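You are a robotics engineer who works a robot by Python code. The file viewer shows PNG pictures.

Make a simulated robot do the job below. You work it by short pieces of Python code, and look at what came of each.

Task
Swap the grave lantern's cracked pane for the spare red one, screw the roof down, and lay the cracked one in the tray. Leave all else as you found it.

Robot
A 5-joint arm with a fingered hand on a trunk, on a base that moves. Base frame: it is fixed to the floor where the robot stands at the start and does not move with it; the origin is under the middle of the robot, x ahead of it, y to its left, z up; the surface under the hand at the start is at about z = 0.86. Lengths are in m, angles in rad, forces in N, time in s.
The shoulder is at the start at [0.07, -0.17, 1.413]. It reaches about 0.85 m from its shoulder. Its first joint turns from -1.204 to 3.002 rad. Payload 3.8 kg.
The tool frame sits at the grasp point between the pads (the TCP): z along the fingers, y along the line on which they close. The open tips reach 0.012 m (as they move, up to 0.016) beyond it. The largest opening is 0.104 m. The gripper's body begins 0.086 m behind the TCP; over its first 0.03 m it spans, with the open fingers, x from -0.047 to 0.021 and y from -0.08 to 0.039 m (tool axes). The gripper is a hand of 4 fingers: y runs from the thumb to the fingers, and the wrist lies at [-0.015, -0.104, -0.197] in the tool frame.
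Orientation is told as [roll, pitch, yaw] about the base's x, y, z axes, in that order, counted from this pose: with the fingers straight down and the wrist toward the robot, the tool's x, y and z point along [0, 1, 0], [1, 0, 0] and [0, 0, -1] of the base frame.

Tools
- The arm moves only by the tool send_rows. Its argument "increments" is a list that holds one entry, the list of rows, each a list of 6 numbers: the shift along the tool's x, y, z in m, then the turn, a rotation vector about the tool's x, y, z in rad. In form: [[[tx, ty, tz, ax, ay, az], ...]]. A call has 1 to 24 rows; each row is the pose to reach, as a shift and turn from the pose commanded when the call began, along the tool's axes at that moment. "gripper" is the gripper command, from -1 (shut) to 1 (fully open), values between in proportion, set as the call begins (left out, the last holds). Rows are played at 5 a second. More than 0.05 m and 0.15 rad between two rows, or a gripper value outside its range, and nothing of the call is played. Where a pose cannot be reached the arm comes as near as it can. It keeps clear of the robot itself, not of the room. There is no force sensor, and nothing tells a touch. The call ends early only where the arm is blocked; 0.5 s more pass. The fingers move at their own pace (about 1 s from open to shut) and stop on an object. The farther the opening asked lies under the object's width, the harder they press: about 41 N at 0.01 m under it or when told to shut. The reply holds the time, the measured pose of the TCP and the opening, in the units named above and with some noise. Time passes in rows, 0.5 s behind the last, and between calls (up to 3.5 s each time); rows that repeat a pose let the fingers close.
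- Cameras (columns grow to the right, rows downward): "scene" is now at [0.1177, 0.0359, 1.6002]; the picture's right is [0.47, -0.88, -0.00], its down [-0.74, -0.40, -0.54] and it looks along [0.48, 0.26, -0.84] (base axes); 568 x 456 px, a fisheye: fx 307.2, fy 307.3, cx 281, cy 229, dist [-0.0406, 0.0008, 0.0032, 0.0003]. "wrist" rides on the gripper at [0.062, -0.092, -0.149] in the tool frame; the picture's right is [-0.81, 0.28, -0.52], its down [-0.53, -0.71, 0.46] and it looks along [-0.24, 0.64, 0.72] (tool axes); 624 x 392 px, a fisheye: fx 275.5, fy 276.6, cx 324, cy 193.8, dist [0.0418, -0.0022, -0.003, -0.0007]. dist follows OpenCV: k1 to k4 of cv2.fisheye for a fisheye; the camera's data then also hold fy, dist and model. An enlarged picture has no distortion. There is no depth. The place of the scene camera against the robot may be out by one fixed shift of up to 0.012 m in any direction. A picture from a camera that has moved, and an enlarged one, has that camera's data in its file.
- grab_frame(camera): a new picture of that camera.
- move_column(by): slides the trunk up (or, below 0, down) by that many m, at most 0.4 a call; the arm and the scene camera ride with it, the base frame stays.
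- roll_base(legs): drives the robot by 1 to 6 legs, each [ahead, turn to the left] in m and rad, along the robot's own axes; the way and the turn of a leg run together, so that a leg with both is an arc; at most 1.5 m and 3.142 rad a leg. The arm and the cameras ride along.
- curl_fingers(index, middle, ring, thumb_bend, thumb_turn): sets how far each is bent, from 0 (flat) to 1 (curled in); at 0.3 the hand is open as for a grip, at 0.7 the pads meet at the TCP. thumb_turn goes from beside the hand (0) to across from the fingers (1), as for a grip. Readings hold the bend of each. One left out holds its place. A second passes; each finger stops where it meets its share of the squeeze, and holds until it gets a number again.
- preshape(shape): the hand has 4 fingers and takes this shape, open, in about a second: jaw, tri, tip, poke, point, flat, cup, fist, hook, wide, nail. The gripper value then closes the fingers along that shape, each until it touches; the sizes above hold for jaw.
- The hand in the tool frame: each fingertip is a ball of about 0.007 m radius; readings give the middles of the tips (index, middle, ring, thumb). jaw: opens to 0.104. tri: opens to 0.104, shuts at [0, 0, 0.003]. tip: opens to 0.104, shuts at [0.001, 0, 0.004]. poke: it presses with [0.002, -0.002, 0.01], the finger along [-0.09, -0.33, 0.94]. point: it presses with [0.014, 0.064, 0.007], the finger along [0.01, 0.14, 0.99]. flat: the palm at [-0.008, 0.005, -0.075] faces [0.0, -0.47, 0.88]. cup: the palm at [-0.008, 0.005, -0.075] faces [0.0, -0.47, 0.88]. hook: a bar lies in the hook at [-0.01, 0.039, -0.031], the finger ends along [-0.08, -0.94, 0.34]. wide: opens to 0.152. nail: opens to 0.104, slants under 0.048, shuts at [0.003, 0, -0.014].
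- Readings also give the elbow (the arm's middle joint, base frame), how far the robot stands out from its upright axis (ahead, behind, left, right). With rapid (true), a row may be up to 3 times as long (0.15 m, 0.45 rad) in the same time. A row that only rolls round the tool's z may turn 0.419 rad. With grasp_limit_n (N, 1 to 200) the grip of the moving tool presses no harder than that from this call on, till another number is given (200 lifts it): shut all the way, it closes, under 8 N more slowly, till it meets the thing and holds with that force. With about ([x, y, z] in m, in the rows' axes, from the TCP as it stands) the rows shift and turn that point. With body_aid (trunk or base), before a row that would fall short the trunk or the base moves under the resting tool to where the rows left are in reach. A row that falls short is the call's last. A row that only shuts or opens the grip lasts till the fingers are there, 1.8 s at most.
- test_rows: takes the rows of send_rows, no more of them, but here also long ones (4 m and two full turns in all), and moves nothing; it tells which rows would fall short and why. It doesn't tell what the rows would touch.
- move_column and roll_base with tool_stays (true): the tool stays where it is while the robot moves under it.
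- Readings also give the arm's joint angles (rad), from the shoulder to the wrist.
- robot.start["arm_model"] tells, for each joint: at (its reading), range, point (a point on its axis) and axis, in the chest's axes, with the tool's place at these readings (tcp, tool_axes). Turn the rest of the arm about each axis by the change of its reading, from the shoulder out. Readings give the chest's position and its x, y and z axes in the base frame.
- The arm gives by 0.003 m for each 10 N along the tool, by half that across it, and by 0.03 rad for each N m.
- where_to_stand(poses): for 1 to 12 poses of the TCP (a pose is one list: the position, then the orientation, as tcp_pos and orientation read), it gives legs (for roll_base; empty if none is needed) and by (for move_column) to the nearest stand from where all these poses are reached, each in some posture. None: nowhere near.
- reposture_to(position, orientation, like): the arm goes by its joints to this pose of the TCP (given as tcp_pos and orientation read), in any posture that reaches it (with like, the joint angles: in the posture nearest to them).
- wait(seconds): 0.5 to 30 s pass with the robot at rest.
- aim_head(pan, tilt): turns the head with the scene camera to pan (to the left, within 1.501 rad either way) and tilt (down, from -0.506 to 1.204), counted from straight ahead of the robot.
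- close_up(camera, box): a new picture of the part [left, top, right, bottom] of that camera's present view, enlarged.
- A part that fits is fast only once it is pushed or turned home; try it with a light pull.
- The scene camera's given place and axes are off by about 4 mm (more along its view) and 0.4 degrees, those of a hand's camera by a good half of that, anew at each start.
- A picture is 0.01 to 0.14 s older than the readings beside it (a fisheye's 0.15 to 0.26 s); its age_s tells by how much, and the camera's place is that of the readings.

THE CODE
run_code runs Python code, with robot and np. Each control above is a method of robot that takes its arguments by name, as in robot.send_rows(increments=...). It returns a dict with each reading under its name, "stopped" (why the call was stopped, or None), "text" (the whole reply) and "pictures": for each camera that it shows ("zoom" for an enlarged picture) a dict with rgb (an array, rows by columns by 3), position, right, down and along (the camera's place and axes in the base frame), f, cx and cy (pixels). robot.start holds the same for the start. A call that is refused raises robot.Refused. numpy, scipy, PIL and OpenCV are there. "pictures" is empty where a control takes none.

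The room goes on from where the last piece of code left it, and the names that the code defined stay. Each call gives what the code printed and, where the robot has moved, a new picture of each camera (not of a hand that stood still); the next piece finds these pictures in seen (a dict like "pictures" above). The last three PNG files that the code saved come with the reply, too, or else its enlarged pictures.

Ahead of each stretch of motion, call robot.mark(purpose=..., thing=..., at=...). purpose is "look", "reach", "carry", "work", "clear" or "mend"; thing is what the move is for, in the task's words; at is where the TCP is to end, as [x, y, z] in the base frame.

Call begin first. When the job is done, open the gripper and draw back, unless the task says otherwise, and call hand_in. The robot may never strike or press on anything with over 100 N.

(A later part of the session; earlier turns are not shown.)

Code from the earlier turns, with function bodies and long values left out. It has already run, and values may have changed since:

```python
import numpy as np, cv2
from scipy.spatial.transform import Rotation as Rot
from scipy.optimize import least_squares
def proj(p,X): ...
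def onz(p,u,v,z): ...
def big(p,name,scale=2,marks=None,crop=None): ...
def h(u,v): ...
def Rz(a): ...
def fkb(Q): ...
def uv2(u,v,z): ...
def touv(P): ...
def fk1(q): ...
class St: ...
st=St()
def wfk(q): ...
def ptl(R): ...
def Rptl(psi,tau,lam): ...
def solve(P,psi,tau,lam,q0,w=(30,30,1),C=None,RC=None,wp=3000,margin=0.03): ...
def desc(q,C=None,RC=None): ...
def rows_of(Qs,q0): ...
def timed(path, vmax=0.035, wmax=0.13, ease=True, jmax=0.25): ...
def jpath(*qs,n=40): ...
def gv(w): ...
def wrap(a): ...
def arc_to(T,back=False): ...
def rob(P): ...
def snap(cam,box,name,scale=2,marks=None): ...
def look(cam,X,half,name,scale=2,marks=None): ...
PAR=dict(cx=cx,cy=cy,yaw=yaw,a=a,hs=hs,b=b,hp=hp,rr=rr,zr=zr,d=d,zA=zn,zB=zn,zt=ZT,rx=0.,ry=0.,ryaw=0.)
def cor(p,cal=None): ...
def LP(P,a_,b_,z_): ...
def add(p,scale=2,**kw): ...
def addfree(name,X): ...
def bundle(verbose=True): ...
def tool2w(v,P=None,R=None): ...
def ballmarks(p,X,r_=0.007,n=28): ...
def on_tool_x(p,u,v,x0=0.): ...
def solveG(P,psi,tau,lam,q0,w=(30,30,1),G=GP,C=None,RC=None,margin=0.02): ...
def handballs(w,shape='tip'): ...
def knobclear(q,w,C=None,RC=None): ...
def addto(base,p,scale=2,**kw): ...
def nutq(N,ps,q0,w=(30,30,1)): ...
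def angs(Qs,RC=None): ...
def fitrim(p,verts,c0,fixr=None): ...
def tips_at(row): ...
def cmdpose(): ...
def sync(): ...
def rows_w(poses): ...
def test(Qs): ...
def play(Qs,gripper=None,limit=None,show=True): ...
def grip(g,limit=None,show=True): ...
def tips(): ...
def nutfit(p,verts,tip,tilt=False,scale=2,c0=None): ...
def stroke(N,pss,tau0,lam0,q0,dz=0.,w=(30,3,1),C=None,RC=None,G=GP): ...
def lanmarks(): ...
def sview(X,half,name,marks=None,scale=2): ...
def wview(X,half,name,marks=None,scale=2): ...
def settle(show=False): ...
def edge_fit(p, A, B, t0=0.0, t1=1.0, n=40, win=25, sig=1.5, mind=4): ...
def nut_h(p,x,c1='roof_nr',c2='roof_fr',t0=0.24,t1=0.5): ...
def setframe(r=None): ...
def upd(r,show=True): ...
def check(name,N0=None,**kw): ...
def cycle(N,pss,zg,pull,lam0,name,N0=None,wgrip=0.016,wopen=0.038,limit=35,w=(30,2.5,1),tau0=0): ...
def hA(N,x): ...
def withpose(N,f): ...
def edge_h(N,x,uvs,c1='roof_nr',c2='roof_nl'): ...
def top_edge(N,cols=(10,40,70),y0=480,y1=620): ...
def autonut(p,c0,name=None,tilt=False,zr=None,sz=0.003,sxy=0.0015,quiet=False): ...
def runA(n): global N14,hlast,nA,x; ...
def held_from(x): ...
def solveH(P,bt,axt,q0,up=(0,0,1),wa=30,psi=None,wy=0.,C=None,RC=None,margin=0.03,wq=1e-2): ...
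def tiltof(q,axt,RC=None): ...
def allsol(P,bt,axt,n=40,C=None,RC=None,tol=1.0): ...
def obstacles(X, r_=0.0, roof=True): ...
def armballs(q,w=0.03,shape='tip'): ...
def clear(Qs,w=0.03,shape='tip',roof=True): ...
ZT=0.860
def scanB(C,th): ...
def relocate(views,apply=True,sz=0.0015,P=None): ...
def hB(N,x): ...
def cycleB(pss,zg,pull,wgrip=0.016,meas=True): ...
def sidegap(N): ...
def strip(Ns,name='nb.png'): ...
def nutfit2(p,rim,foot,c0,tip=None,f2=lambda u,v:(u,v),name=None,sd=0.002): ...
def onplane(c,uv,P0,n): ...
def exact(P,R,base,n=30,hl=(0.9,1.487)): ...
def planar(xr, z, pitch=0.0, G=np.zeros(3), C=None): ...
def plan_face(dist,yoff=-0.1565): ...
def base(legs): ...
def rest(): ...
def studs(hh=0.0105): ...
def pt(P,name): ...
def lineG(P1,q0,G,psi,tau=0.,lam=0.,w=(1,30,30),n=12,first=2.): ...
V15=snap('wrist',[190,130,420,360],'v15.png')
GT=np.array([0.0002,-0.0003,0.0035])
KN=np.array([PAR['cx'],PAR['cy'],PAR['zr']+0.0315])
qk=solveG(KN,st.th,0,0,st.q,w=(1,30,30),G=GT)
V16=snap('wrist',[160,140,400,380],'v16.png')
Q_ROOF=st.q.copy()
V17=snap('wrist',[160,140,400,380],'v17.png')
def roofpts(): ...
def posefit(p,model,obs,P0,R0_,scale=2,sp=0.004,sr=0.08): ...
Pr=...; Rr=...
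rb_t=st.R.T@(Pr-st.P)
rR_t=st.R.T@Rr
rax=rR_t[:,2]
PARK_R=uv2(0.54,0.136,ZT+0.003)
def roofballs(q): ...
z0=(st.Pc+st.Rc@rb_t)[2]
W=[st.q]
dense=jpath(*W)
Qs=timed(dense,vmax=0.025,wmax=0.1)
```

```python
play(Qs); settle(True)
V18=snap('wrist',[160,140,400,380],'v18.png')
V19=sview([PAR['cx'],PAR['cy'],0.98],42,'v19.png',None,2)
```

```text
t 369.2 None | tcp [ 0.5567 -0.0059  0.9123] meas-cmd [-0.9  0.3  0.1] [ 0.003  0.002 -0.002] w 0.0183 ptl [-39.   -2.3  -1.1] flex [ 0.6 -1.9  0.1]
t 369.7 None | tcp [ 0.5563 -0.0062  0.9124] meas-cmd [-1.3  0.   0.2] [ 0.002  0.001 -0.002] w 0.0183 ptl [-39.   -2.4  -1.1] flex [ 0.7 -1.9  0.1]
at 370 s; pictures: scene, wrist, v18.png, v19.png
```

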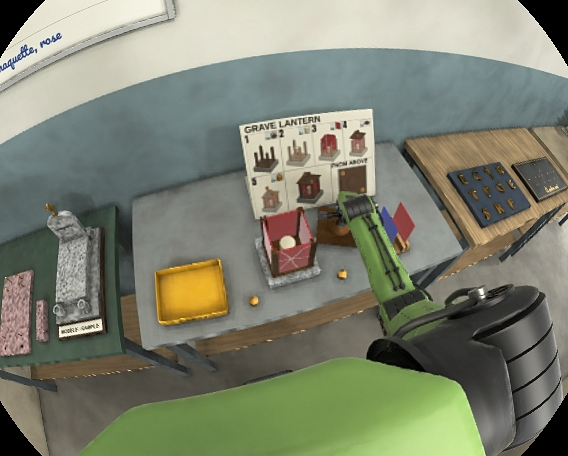

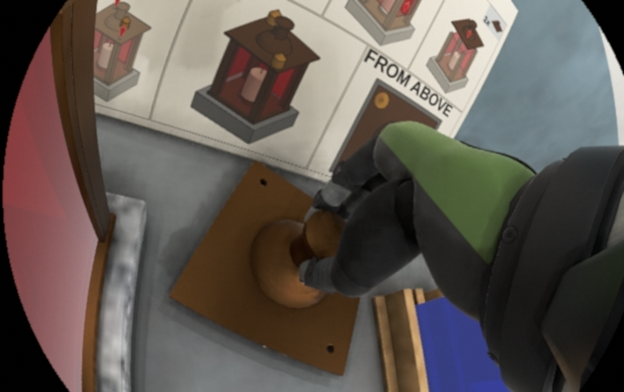

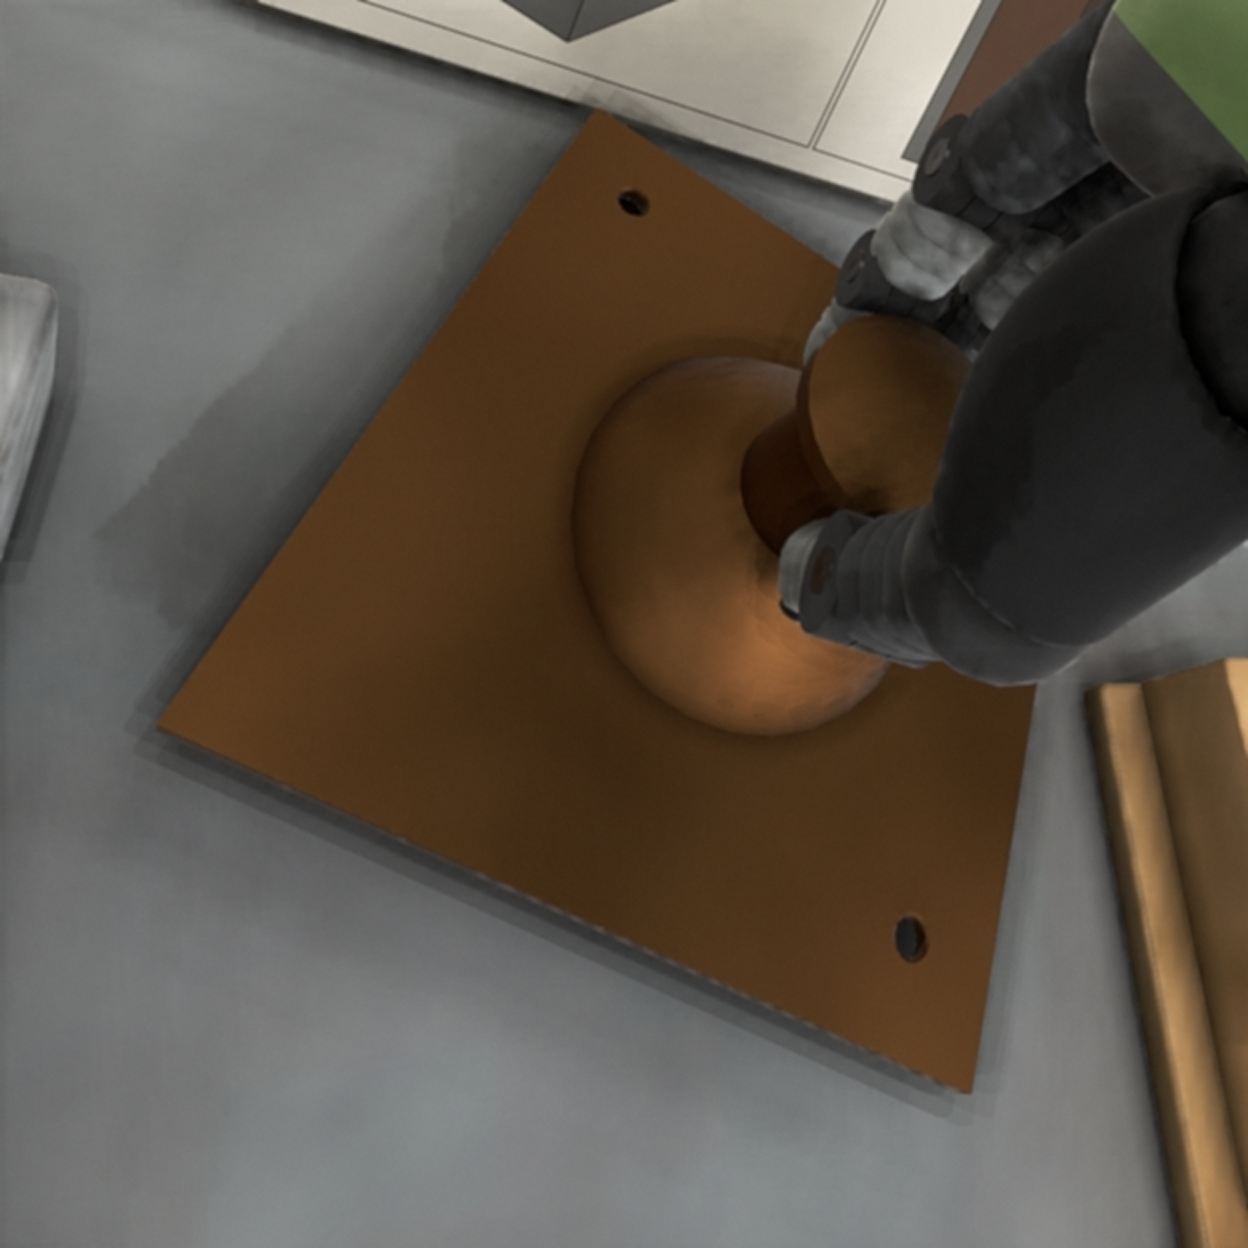

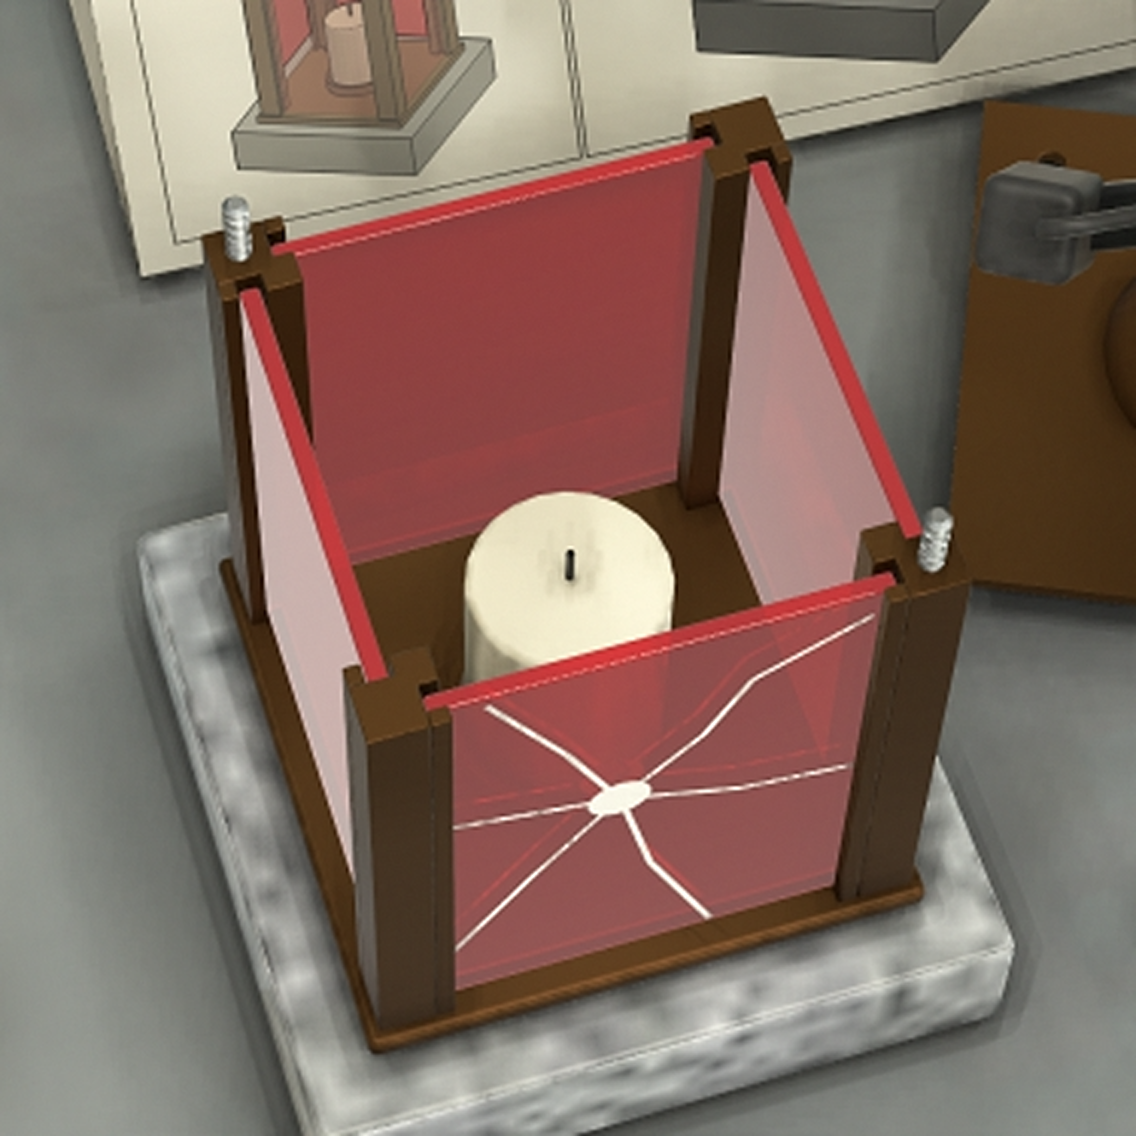

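```python
Pr,Rr=posefit(V18,roofpts(),dict(fl=(599,105),nl=(156,724),nr=(971,1093),hB=(634,202),hA=(911,938)),st.P+st.R@rb_t,st.R@rR_t)
rb_t=st.R.T@(Pr-st.P); rR_t=st.R.T@Rr; rax=rR_t[:,2]; print(Pr,rb_t,rax)
qa=solveH(PARK_R+[0,0,0.004],rb_t,rax,st.q); qb=solveH(PARK_R+[0,0,-0.0005],rb_t,rax,qa); qc=solveH(PARK_R+[0,0,-0.003],rb_t,rax,qa); print(desc(qc))
play([qa,qb,qc]); settle(True); Q_PARK_R=qc.copy()
V20=snap('wrist',[160,140,400,380],'v20.png',1)
```

```text
shift mm [-0.7  2.  -2.7] turn deg [ 0.13  1.21 -0.21] res 1.3 sd [0.1 0.1 0.2] [0.78 0.13 0.09]
[ 0.5548 -0.0064  0.8725] [-0.0004 -0.0027  0.0398] [-0.0086  0.0617 -0.9981]
P [ 0.5574 -0.0081  0.8999] yaw/tau/lean [-38.7  -3.5  -0.5] q [ 0.237  0.302  1.143 -0.737  0.447]
t 370.7 None | tcp [ 0.5568 -0.0071  0.9015] meas-cmd [-0.6  1.   1.6] [ 0.003 -0.003 -0.003] w 0.0182 ptl [-38.9  -3.6  -0.2] flex [ 0.8 -0.4  0.7]
t 371.2 None | tcp [ 0.5566 -0.007   0.9014] meas-cmd [-0.8  1.1  1.5] [ 0.002 -0.001 -0.002] w 0.0182 ptl [-38.8  -3.5  -0.3] flex [ 0.9 -0.5  0.6]
at 371 s; pictures: scene, wrist, v20.png
```

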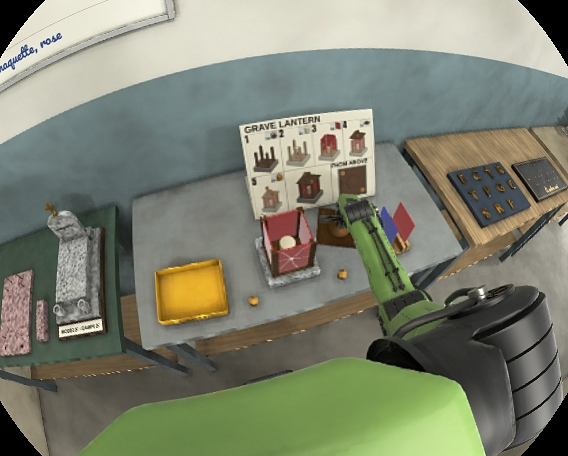

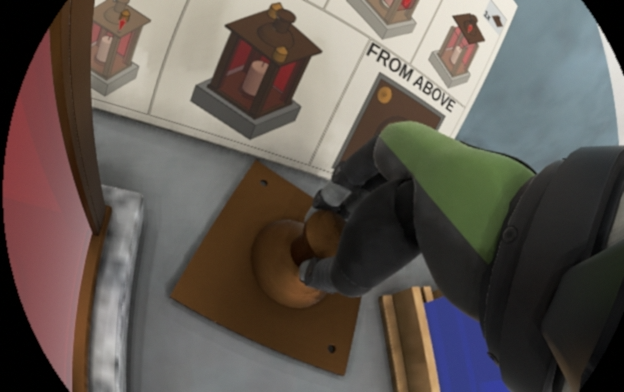

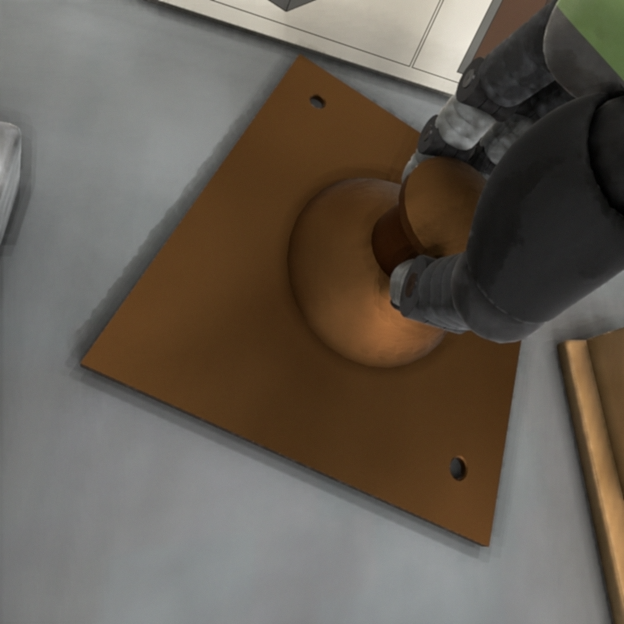

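```python
c=cor(V19); ZP_=PAR['zr']-0.005
def inlan(X): dd=np.array(X)-[PAR['cx'],PAR['cy'],0]; return Rz(PAR['yaw']).T@dd
print([inlan(onz(c,*h(*uv),ZP_)) for uv in ((427,700),(891,578))],[inlan(onz(c,*h(*uv),PAR['zr']+0.0105)) for uv in ((236,204),(940,515))])
PT_=LP(PAR,-0.049,0,ZP_)
a_=ptl(st.Rc); Gc=st.Pc+st.Rc@GT
qu=solveG(Gc+[0,0,0.05],a_[0],a_[1],a_[2],st.q,w=(0.5,3,3),G=GT)
qv=solveG(uv2(0.52,0.15,1.03),a_[0],0,0,qu,w=(0.1,3,3),G=GT)
qw=solveG(uv2(0.47,0.23,1.075),a_[0],0,0,qv,w=(0.1,3,3),G=GT)
qhP=solveG(PT_+[0,0,0.035],PAR['yaw'],0,0,Q_ROOF,w=(30,30,3),G=GT); print(desc(qhP))
Q1=timed(jpath(st.q,qu),vmax=0.018,ease=False); Q2=timed(jpath(qu,qv,qw,qhP),vmax=0.035)
t=test(np.r_[Q1,Q2]); print(t,clear(Q1,0.066,'tri',False),[clear([q],0.04,'tri',False)['lantern'] for q in Q2]); assert 'every' in t
robot.mark(purpose='clear',thing='roof of the grave lantern',at=[float(v) for v in wfk(qu)[0]])
play([st.q]*3+list(Q1),gripper=gv(0.066))
robot.mark(purpose='reach',thing='cracked pane',at=[float(v) for v in PT_-[0,0,0.008]])
play(Q2,gripper=gv(0.032)); settle(True); print(st.r['fingertips'])
V21=snap('wrist',[170,130,410,370],'v21.png')
RF0=sview(PARK_R,40,'rf0.png',None,1)
```

```text
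[array([-0.0497,  0.0464,  1.0256]), array([-0.0508, -0.0409,  1.0256])] [array([0.0532, 0.0521, 1.0411]), array([-0.0493, -0.0493,  1.0411])]
P [0.5016 0.202  1.0642] yaw/tau/lean [-14.2  -0.   -0.9] q [-0.023  0.012  2.159 -1.49  -0.005]
every row is in reach {'lantern': 0.02, 'rack': 0.059, 'card': 0.078, 'table': 0.043} [0.062, 0.092, 0.091, 0.08, 0.062, 0.046, 0.032, 0.027, 0.022, 0.019]
t 374.5 None | tcp [ 0.5572 -0.0079  0.9507] meas-cmd [-0.2  0.2  0.8] [ 0.001 -0.002  0.   ] w 0.069 ptl [-40.9  -3.7  -0.5] flex [0.7 0.1 0.6]
t 376.9 None | tcp [0.5018 0.2007 1.0629] meas-cmd [ 0.2 -1.3 -1.3] [0.002 0.005 0.001] w 0.0307 ptl [-14.2   0.3  -0.8] flex [-0.6 -0.2  0.2]
t 377.4 None | tcp [0.5018 0.2011 1.0627] meas-cmd [ 0.2 -0.9 -1.5] [ 0.003  0.003 -0.001] w 0.0307 ptl [-14.3   0.2  -0.7] flex [-0.8 -0.3  0.2]
[[0.0085, 0.0227, 0.0036], [-0.0083, 0.0225, 0.0038], [-0.0252, -0.0072, -0.0557], [0.0, -0.0239, 0.0027]]
at 377 s; pictures: scene, wrist, v21.png, rf0.png
```

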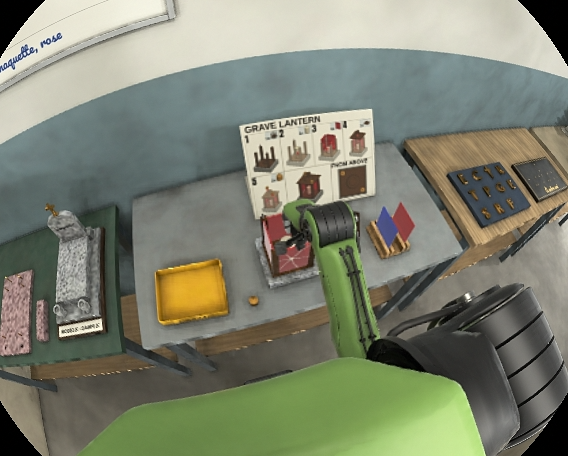

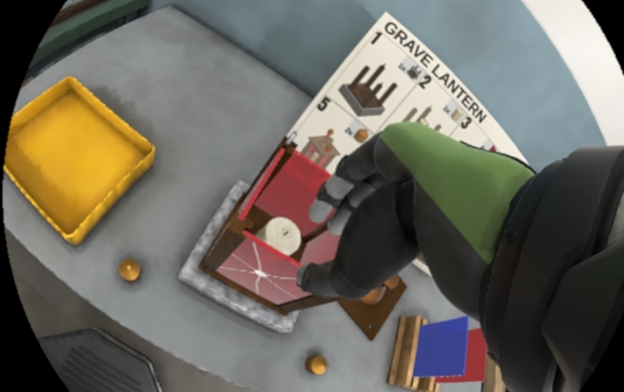

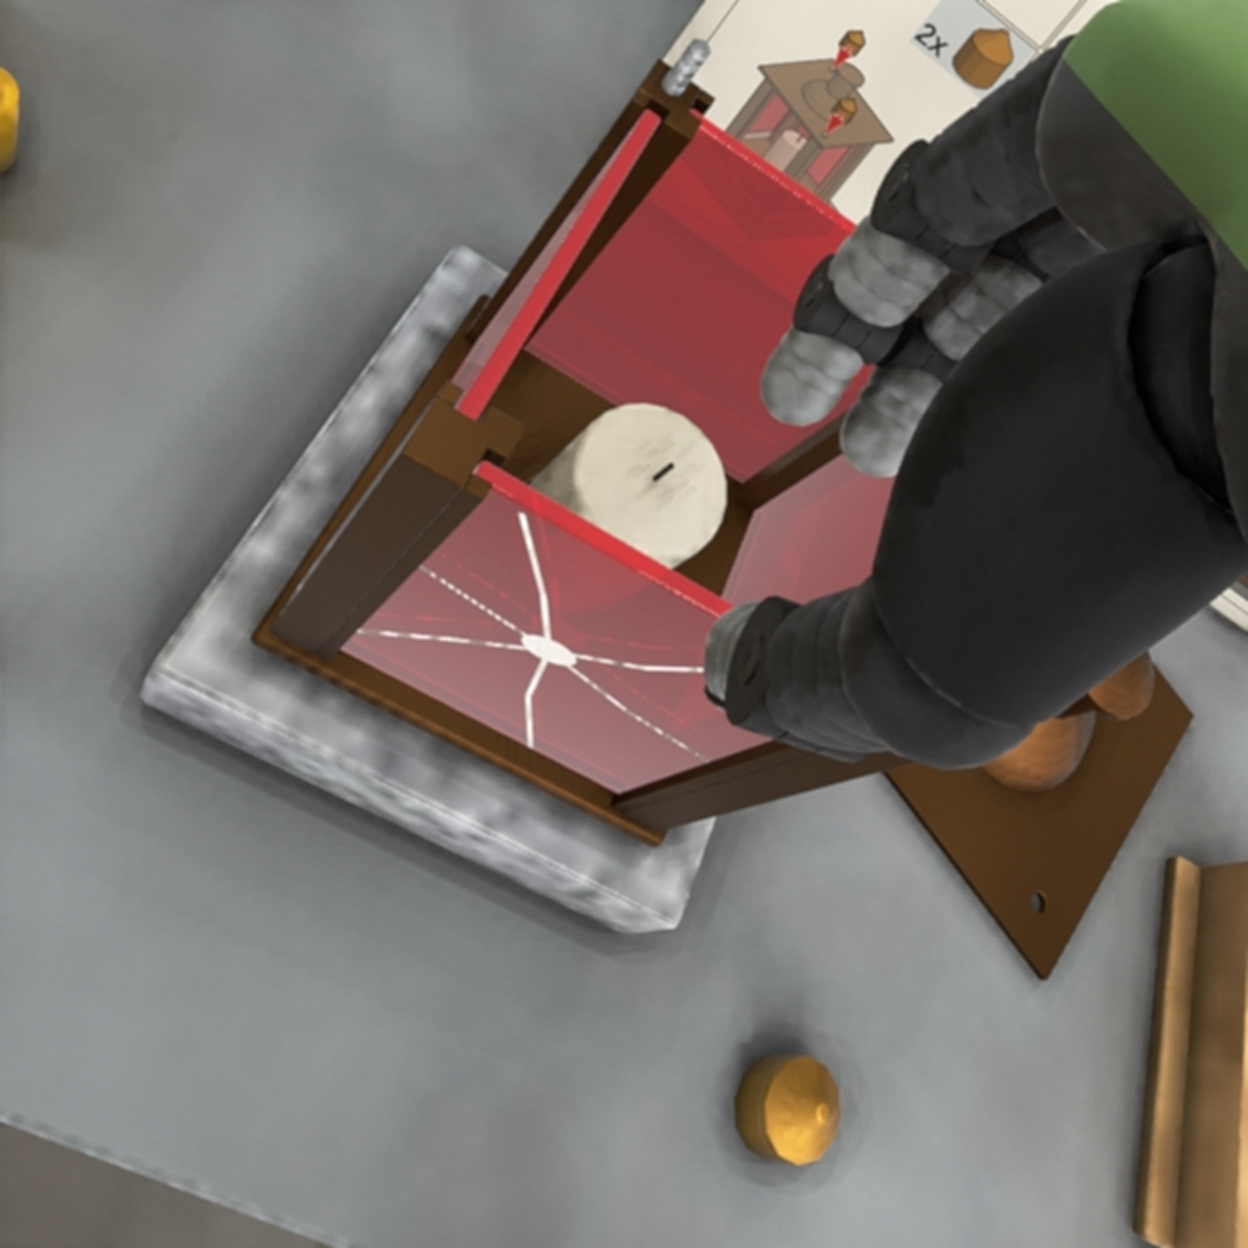

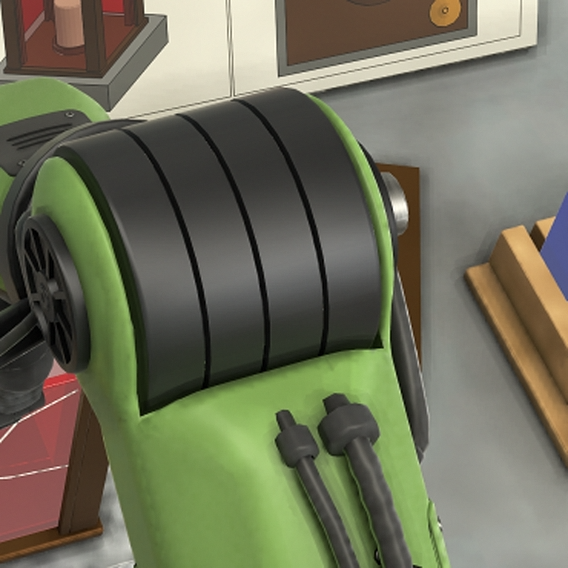

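```python
V22=snap('wrist',[215,205,275,265],'v22.png')
V23=snap('wrist',[262,120,322,180],'v23.png',1)
relocate([(V21,2,dict(sB=(700,48),plate_nl=(254,636,2),plate_nr=(660,838,2),stone_nl=(146,679,2),stone_nr=(676,922,2),stone_fl=(458,245,2)))],apply=False)
```

```text
shift mm [-1.1  0.8 -0.7] yaw -0.0014 res [-0.9 -0.3 -0.3  0.4  0.7  1.5  1.6 -1.8  0.3  1.  -0.3 -0.3]
at 377 s; pictures: v22.png, v23.png
```

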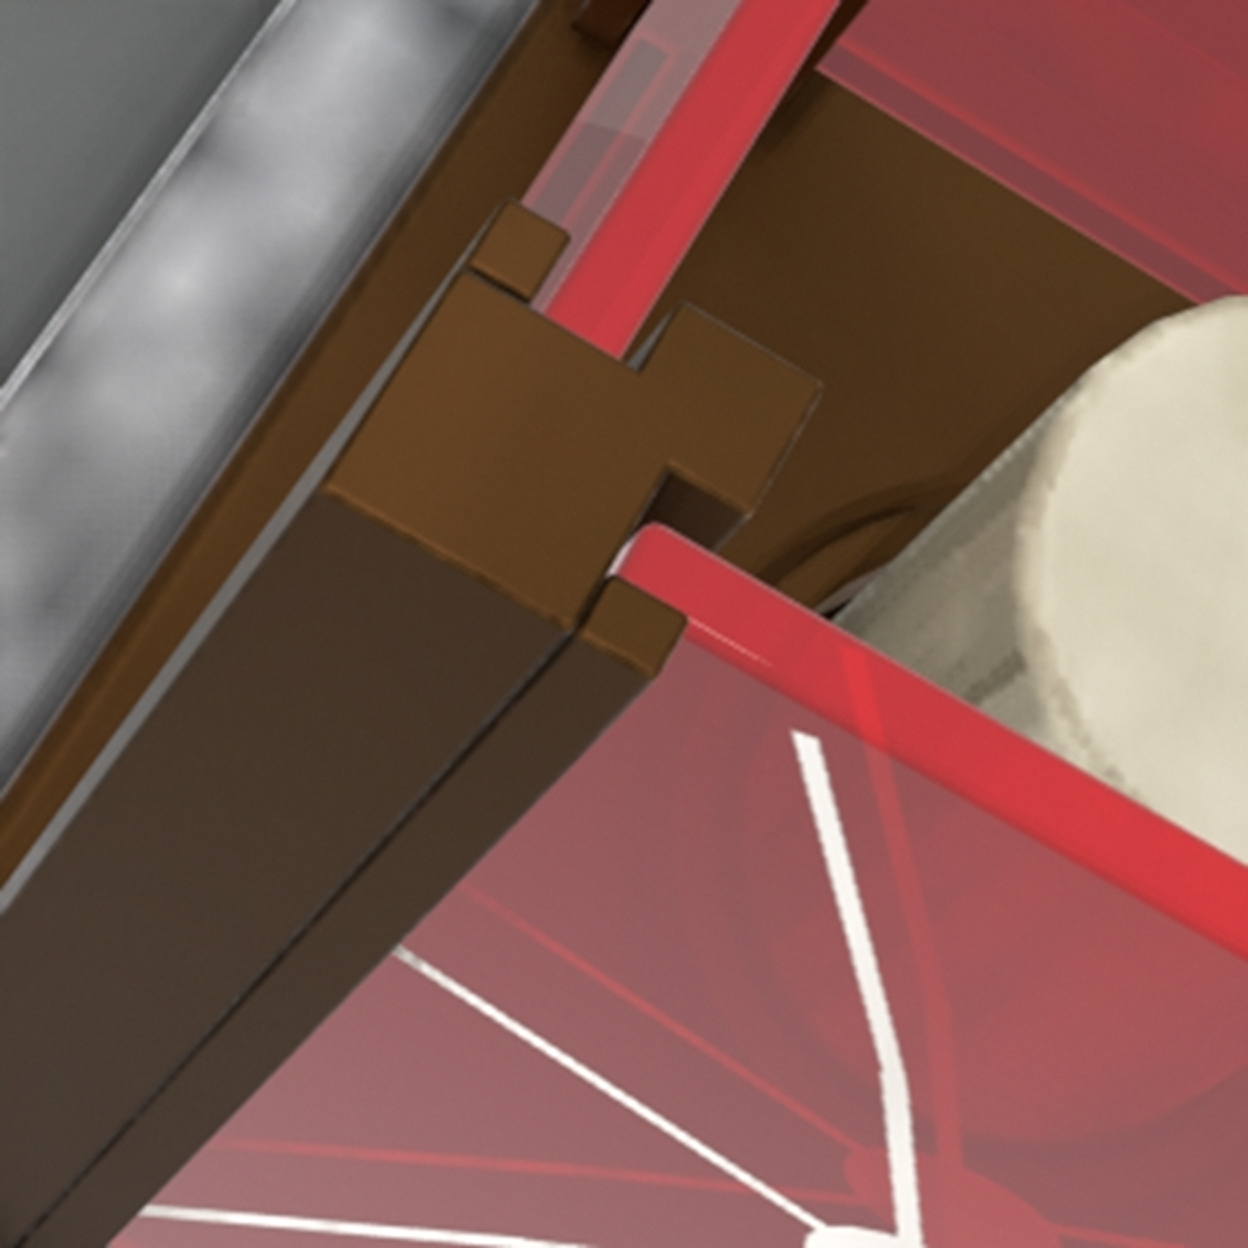

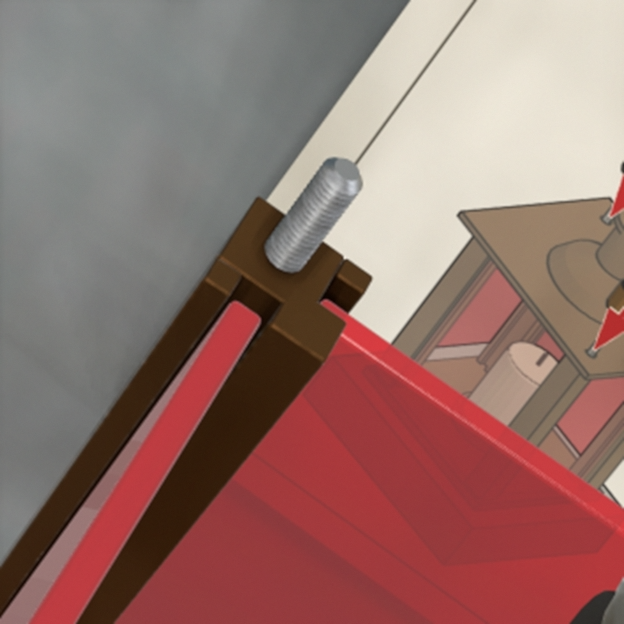

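```python
relocate([(V21,2,dict(plate_nl=(254,636,2),plate_nr=(660,838,2),stone_nl=(146,679,2),stone_nr=(676,922,2),stone_fl=(458,245,2))),(V23,1,dict(sB=(343,173,2)))])
c=cor(V22); zp=PAR['zr']-0.003
for n,uv in dict(outer=(325,489),front_end=(570,631),lip_o=(653,678),lip_i=(686,620),lip_i0=(615,575),wall0=(668,466),wall1=(750,511),inner=(823,385),l_wall1=(685,304),l_wall0=(641,374),l_lip0=(532,298),l_lip1=(569,238),l_lipo=(512,199)).items():
    print(n,np.round(inlan(onz(c,*h(*uv),zp))[:2]*1000,1))
for zz in (0.001,0.002,0.003):
    print(zz,[np.round(inlan(onz(c,*h(*uv),zp-zz))[:2]*1000,1) for uv in ((655,523),(615,572),(1247,870),(1247,960))])
c=cor(V21); print('pane foot',[np.round(inlan(onz(c,*h(*uv),PAR['hp']))*1000,1) for uv in ((342,651),(619,794))],PAR['hp'],PAR['zr'])
```

```text
shift mm [-1.3  0.6 -0.2] yaw -0.0037 res [-0.1  0.3  0.9  1.7  1.7 -2.   0.5  1.2  0.1 -0.4 -0.7 -0.1]
outer [-56.9  56.5]
front_end [-57.   45.2]
lip_o [-57.   41.4]
lip_i [-54.1  41.4]
lip_i0 [-53.9  44.8]
wall0 [-48.5  45.2]
wall1 [-48.4  41.3]
inner [-41.5  41.3]
l_wall1 [-41.6  48.1]
l_wall0 [-45.5  48.2]
l_lip0 [-45.   53.7]
l_lip1 [-41.7  53.7]
l_lipo [-41.5  56.6]
0.001 [array([-50.5,  44.4]), array([-53.3,  44.8]), array([-50.7,  14.8]), array([-54.3,  13.1])]
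0.002 [array([-50. ,  44.3]), array([-52.9,  44.7]), array([-50.2,  14.5]), array([-53.9,  12.9])]
0.003 [array([-49.6,  44.2]), array([-52.4,  44.6]), array([-49.7,  14.3]), array([-53.4,  12.6])]
pane foot [array([-52.6,  39.4, 901.7]), array([-52.7, -42. , 901.7])] 0.9017123633650104 1.0304359057792567
at 377 s; pictures: none, as the robot has not moved
```

```python
print(np.degrees(PAR['yaw']),np.degrees(st.th))
ZPT=PAR['zr']-0.005
def onplane_q(a_,z_,q0,G,yaw_=None,tau=0.):
    # grip point at depth a_ in the lantern, sideways place left free so that the hand stays upright
    yaw_=PAR['yaw'] if yaw_ is None else yaw_
    def f(q):
        p,R=wfk(q); L=inlan(p+R@G); an=ptl(R)
        return [(L[0]-a_)*1000,(L[2]-z_)*1000,wrap(an[0]-yaw_)*100,(an[1]-tau)*100,an[2]*100]
    return least_squares(f,q0).x
qg=onplane_q(-0.0513,ZPT-0.011,st.q,GT); Gw=wfk(qg)[0]+wfk(qg)[1]@GT; print(desc(qg),inlan(Gw))
Qs=timed(lineG(Gw,st.q,GT,PAR['yaw'],w=(30,30,10)),vmax=0.014); t=test(Qs); print(t); assert 'every' in t and abs(inlan(Gw)[1])<0.008
play(Qs); settle(True)
V24=snap('wrist',[230,170,370,310],'v24.png',1); big(cor(V24),'v24.png',2,[LP(PAR,-0.0513,b_,ZPT) for b_ in np.linspace(-0.0443,0.0443,9)]+[LP(PAR,-0.0568,0.0568,zp),LP(PAR,-0.0414,0.0414,zp)])
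```

```text
-14.406540112580128 -14.465641100868416
P [0.4993 0.208  1.0179] yaw/tau/lean [-14.4   0.    0. ] q [-0.087 -0.001  2.05  -1.317 -0.001] [-0.0513  0.0048  1.0144]
every row is in reach
t 378.7 None | tcp [0.4978 0.2084 1.0172] meas-cmd [-1.5  0.4 -0.7] [-0.     0.002  0.003] w 0.0307 ptl [-14.2   0.1  -0.1] flex [-0.8 -0.6  0.2]
t 379.2 None | tcp [0.4978 0.2084 1.0176] meas-cmd [-1.5  0.4 -0.3] [-0.001  0.001  0.003] w 0.0307 ptl [-14.2   0.1  -0.1] flex [-0.9 -0.6  0.2]
at 379 s; pictures: scene, wrist, v24.png
```

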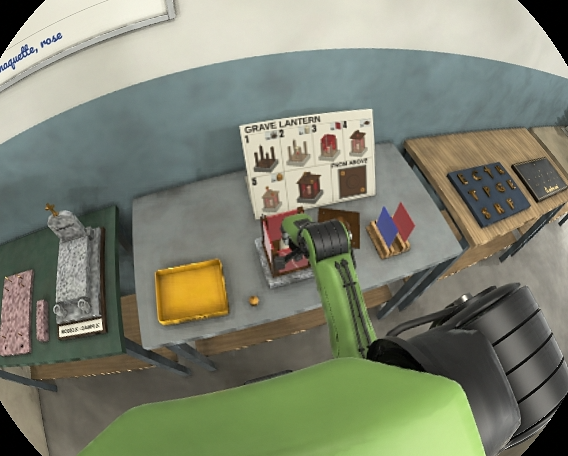

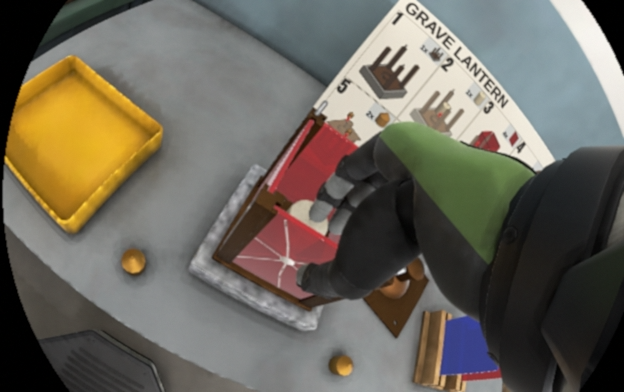

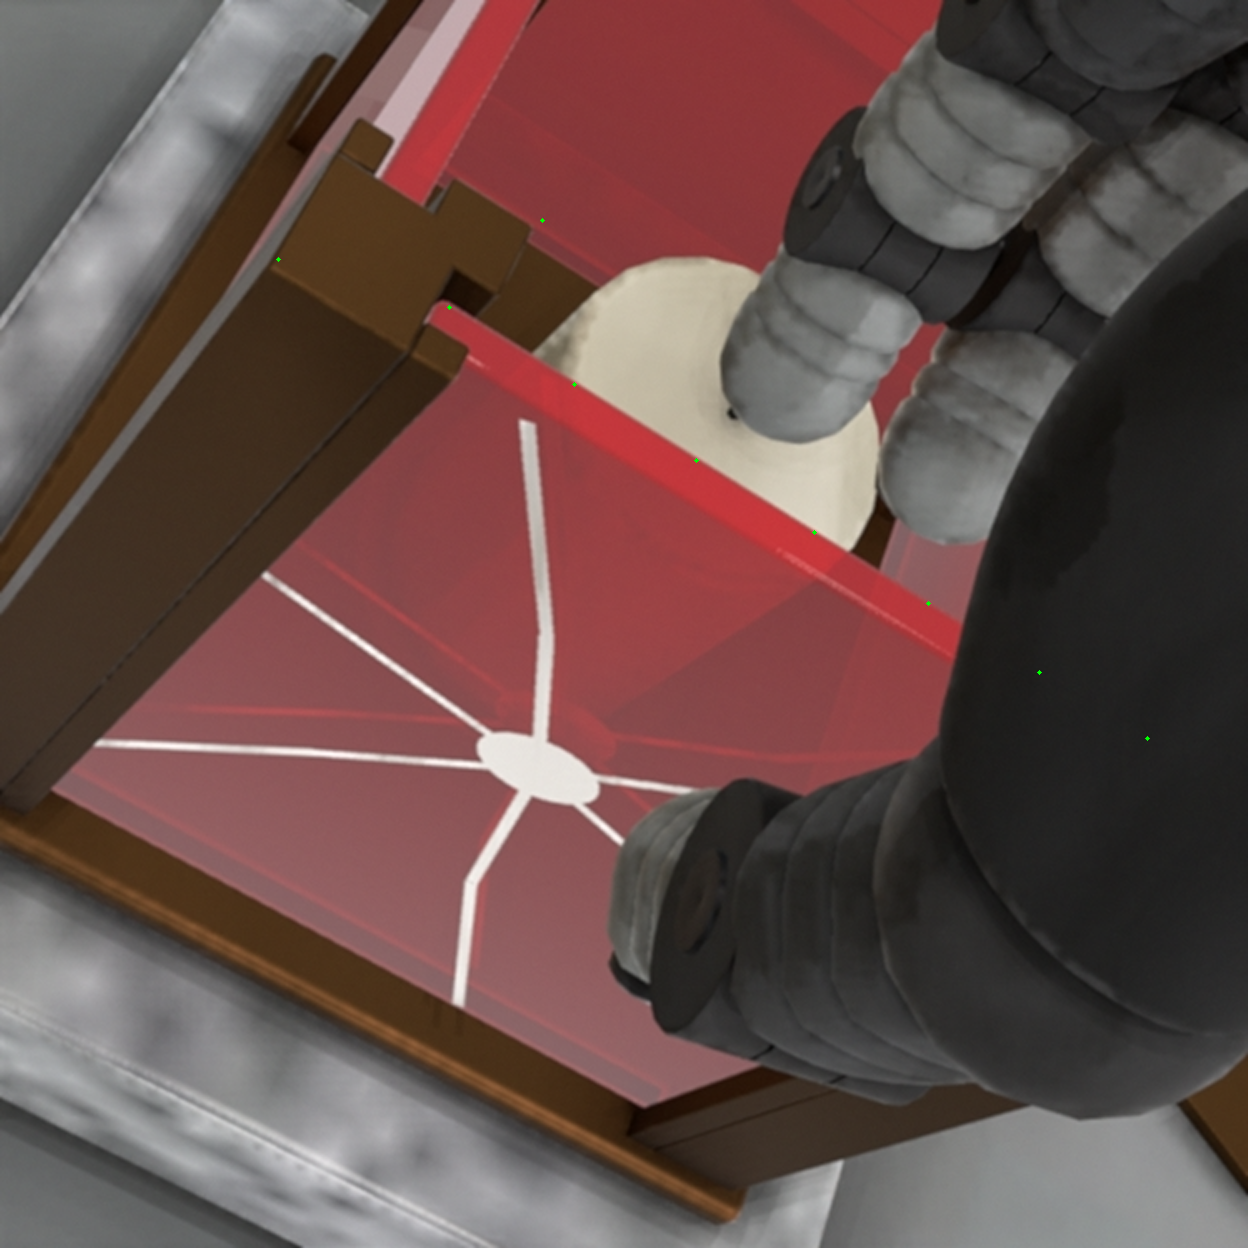

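```python
grip(-1,20); print(st.r['fingertips'])
Q_PANE=st.q.copy(); GW_PANE=st.Pc+st.Rc@GT
path=[st.q]
for dz in np.linspace(0.005,0.142,29): path.append(onplane_q(-0.0513,ZPT-0.011+dz,path[-1],GT))
print(desc(path[-1]),inlan(wfk(path[-1])[0]))
Qs=timed(path,vmax=0.011); t=test(Qs); print(t,len(Qs)); assert 'every' in t
robot.mark(purpose='carry',thing='cracked pane, to the tray',at=[float(v) for v in uv2(0.452,0.645,0.957)])
play(Qs[:3]); assert abs(st.P[2]-st.Pc[2])<0.003
play(Qs[3:]); settle(True); print(st.r['fingertips'])
V25=snap('wrist',[180,150,400,370],'v25.png')
V26=sview(LP(PAR,-0.05,0,1.07),45,'v26.png',None,2)
```

```text
t 380.7 None | tcp [0.4997 0.2068 1.0187] meas-cmd [ 0.4 -1.2  0.8] [0.001 0.001 0.003] w 0.0 ptl [-14.2   0.1   0.1] flex [-0.5 -0.5  0.2]
[[0.0099, 0.0072, 0.0055], [-0.0097, 0.007, 0.0046], [-0.0252, -0.0072, -0.0557], [0.0009, -0.0071, 0.0023]]
P [0.4993 0.208  1.1599] yaw/tau/lean [-14.4   0.    0. ] q [ 0.16  -0.001  2.357 -1.871 -0.001] [-0.051   0.0046  1.1599]
every row is in reach 14
t 381.8 None | tcp [0.4996 0.2072 1.0457] meas-cmd [ 0.3 -0.8  0.5] [0.001 0.001 0.003] w 0.0 ptl [-14.2   0.1   0.1] flex [-0.5 -0.7  0.2]
t 384.5 None | tcp [0.5008 0.2081 1.1595] meas-cmd [ 1.5  0.1 -0.4] [0.001 0.001 0.003] w 0.0 ptl [-14.2   0.1   0.1] flex [-0.7 -0.7  0.2]
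t 385.0 None | tcp [0.5007 0.2082 1.1593] meas-cmd [ 1.4  0.2 -0.6] [0.001 0.001 0.003] w 0.0 ptl [-14.2   0.1   0.1] flex [-0.7 -0.6  0.2]
[[0.0105, 0.005, 0.0046], [-0.0087, 0.0073, 0.0031], [-0.0256, -0.0033, -0.0662], [-0.0014, -0.0074, 0.0023]]
at 385 s; pictures: scene, wrist, v25.png, v26.png
```

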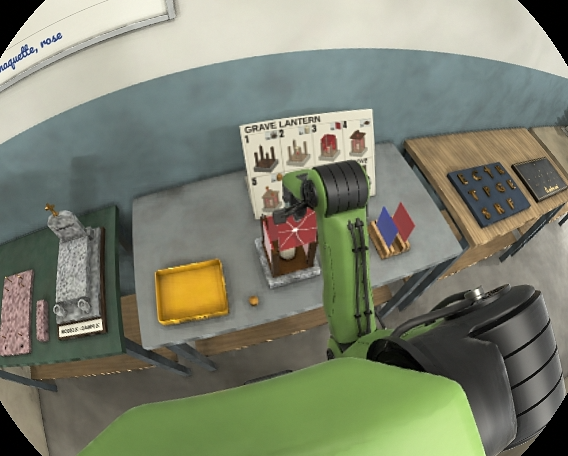

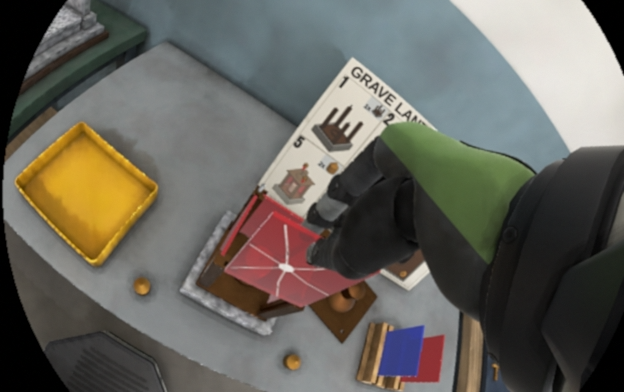

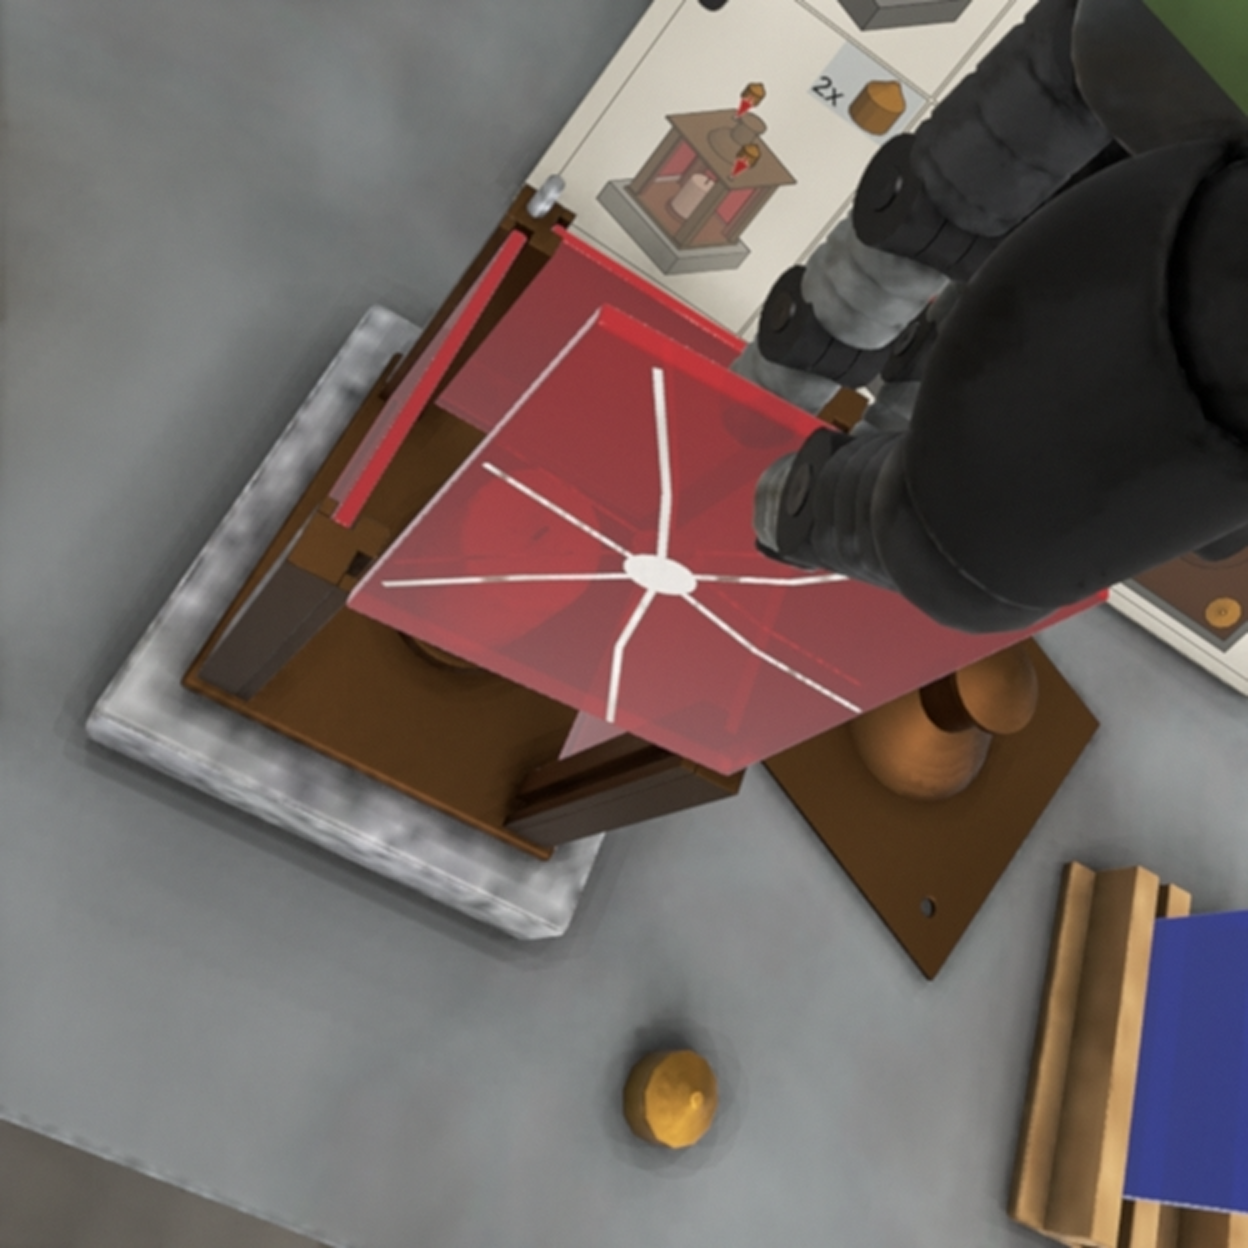

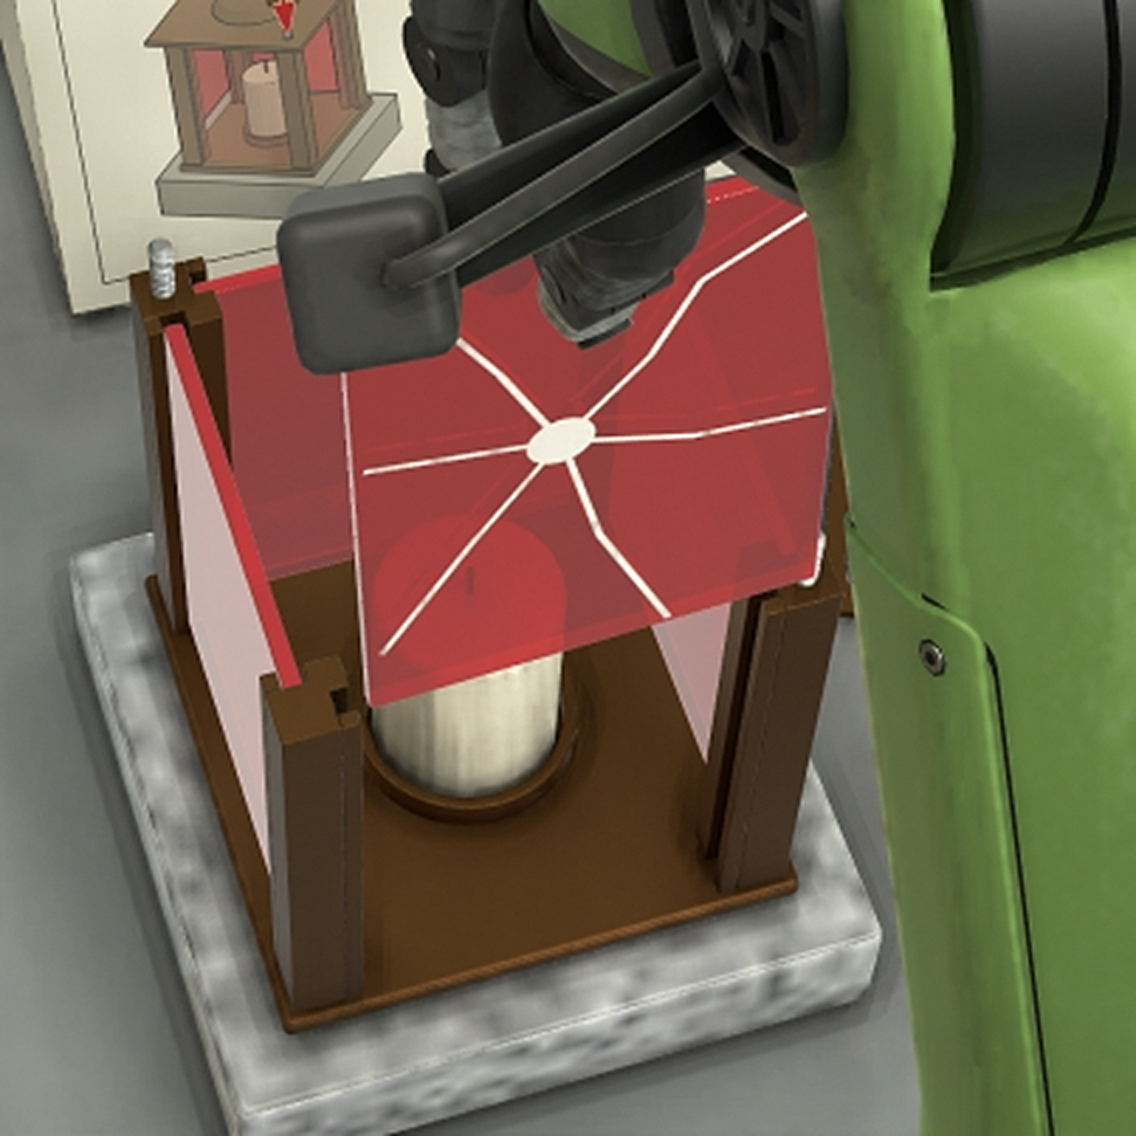

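```python
def posefit2(views,model,P0,R0_,sp=0.01,sr=0.2,extra=None,quiet=False):
    def mod(x): return model(*x[6:]) if callable(model) else model
    def f(x):
        R=Rot.from_rotvec(x[3:6]).as_matrix()@R0_; M=mod(x); o=[]
        for p,scale,obs in views:
            c=cor(p)
            o+=[(proj(c,P0+x[:3]+R@np.array(M[n],float))-np.array([(uv[0]+.5)/scale-.5,(uv[1]+.5)/scale-.5]))/(uv[2] if len(uv)>2 else .5) for n,uv in obs.items()]
        return np.concatenate(o+[x[:3]/sp,x[3:6]/sr]+([x[6:]/np.array(extra)] if extra else []))
    s=least_squares(f,np.zeros(6+(len(extra) if extra else 0)),x_scale=1e-3); R=Rot.from_rotvec(s.x[3:6]).as_matrix()@R0_; sd=np.sqrt(np.diag(np.linalg.inv(s.jac.T@s.jac)))
    if not quiet: print('shift mm',np.round(R0_.T@s.x[:3]*1000,1),'turn deg',np.round(np.degrees(R0_.T@s.x[3:6]),2),'extra',np.round(s.x[6:]*1000,1),'res',np.round(s.fun[:-len(s.x)],1),'sd',np.round(sd[:3]*1000,1),np.round(np.degrees(sd[3:6]),2))
    return P0+s.x[:3],R,s.x[6:]
PW,PH,PTK=0.0886,0.1230,0.003
def panemodel(dw=0.,dh=0.):
    # origin: middle of the top edge; x = depth (away from the thumb), y = left, z = up
    w_=(PW+dw)/2; H_=PH+dh; t_=PTK/2
    return dict(tl=(-t_,w_,0),tr=(-t_,-w_,0),bl=(-t_,w_,-H_),br=(-t_,-w_,-H_),tlb=(t_,w_,0),trb=(t_,-w_,0),blb=(t_,w_,-H_),brb=(t_,-w_,-H_))
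Pp,Rp,ex=posefit2([(V25,2,dict(tl=(599,317),tlb=(607,305),tr=(1108,601),bl=(349,606),br=(730,775))),(V26,2,dict(bl=(370,707,3),br=(812,578,3)))],panemodel,LP(PAR,-0.0513,0,ZPT+0.142),Rz(PAR['yaw']),extra=[0.0007,0.002])
pb_t=st.R.T@(Pp-st.P); pR_t=st.R.T@Rp; print(pb_t,pR_t)
```

```text
shift mm [ 2.6 -1.5 -4.8] turn deg [-0.29  4.78  2.71] extra [-0.3 -2.3] res [ 0.2  2.9 -0.5 -1.9  0.6 -1.1  0.2 -1.9 -0.6  1.3  1.8  2.1  1.   0.3] sd [0.5 0.6 1. ] [0.15 0.15 0.13]
[-0.0067  0.001  -0.0033] [[ 0.0435  0.999   0.0077]
 [ 0.9956 -0.044   0.0821]
 [ 0.0824  0.0041 -0.9966]]
at 385 s; pictures: none, as the robot has not moved
```

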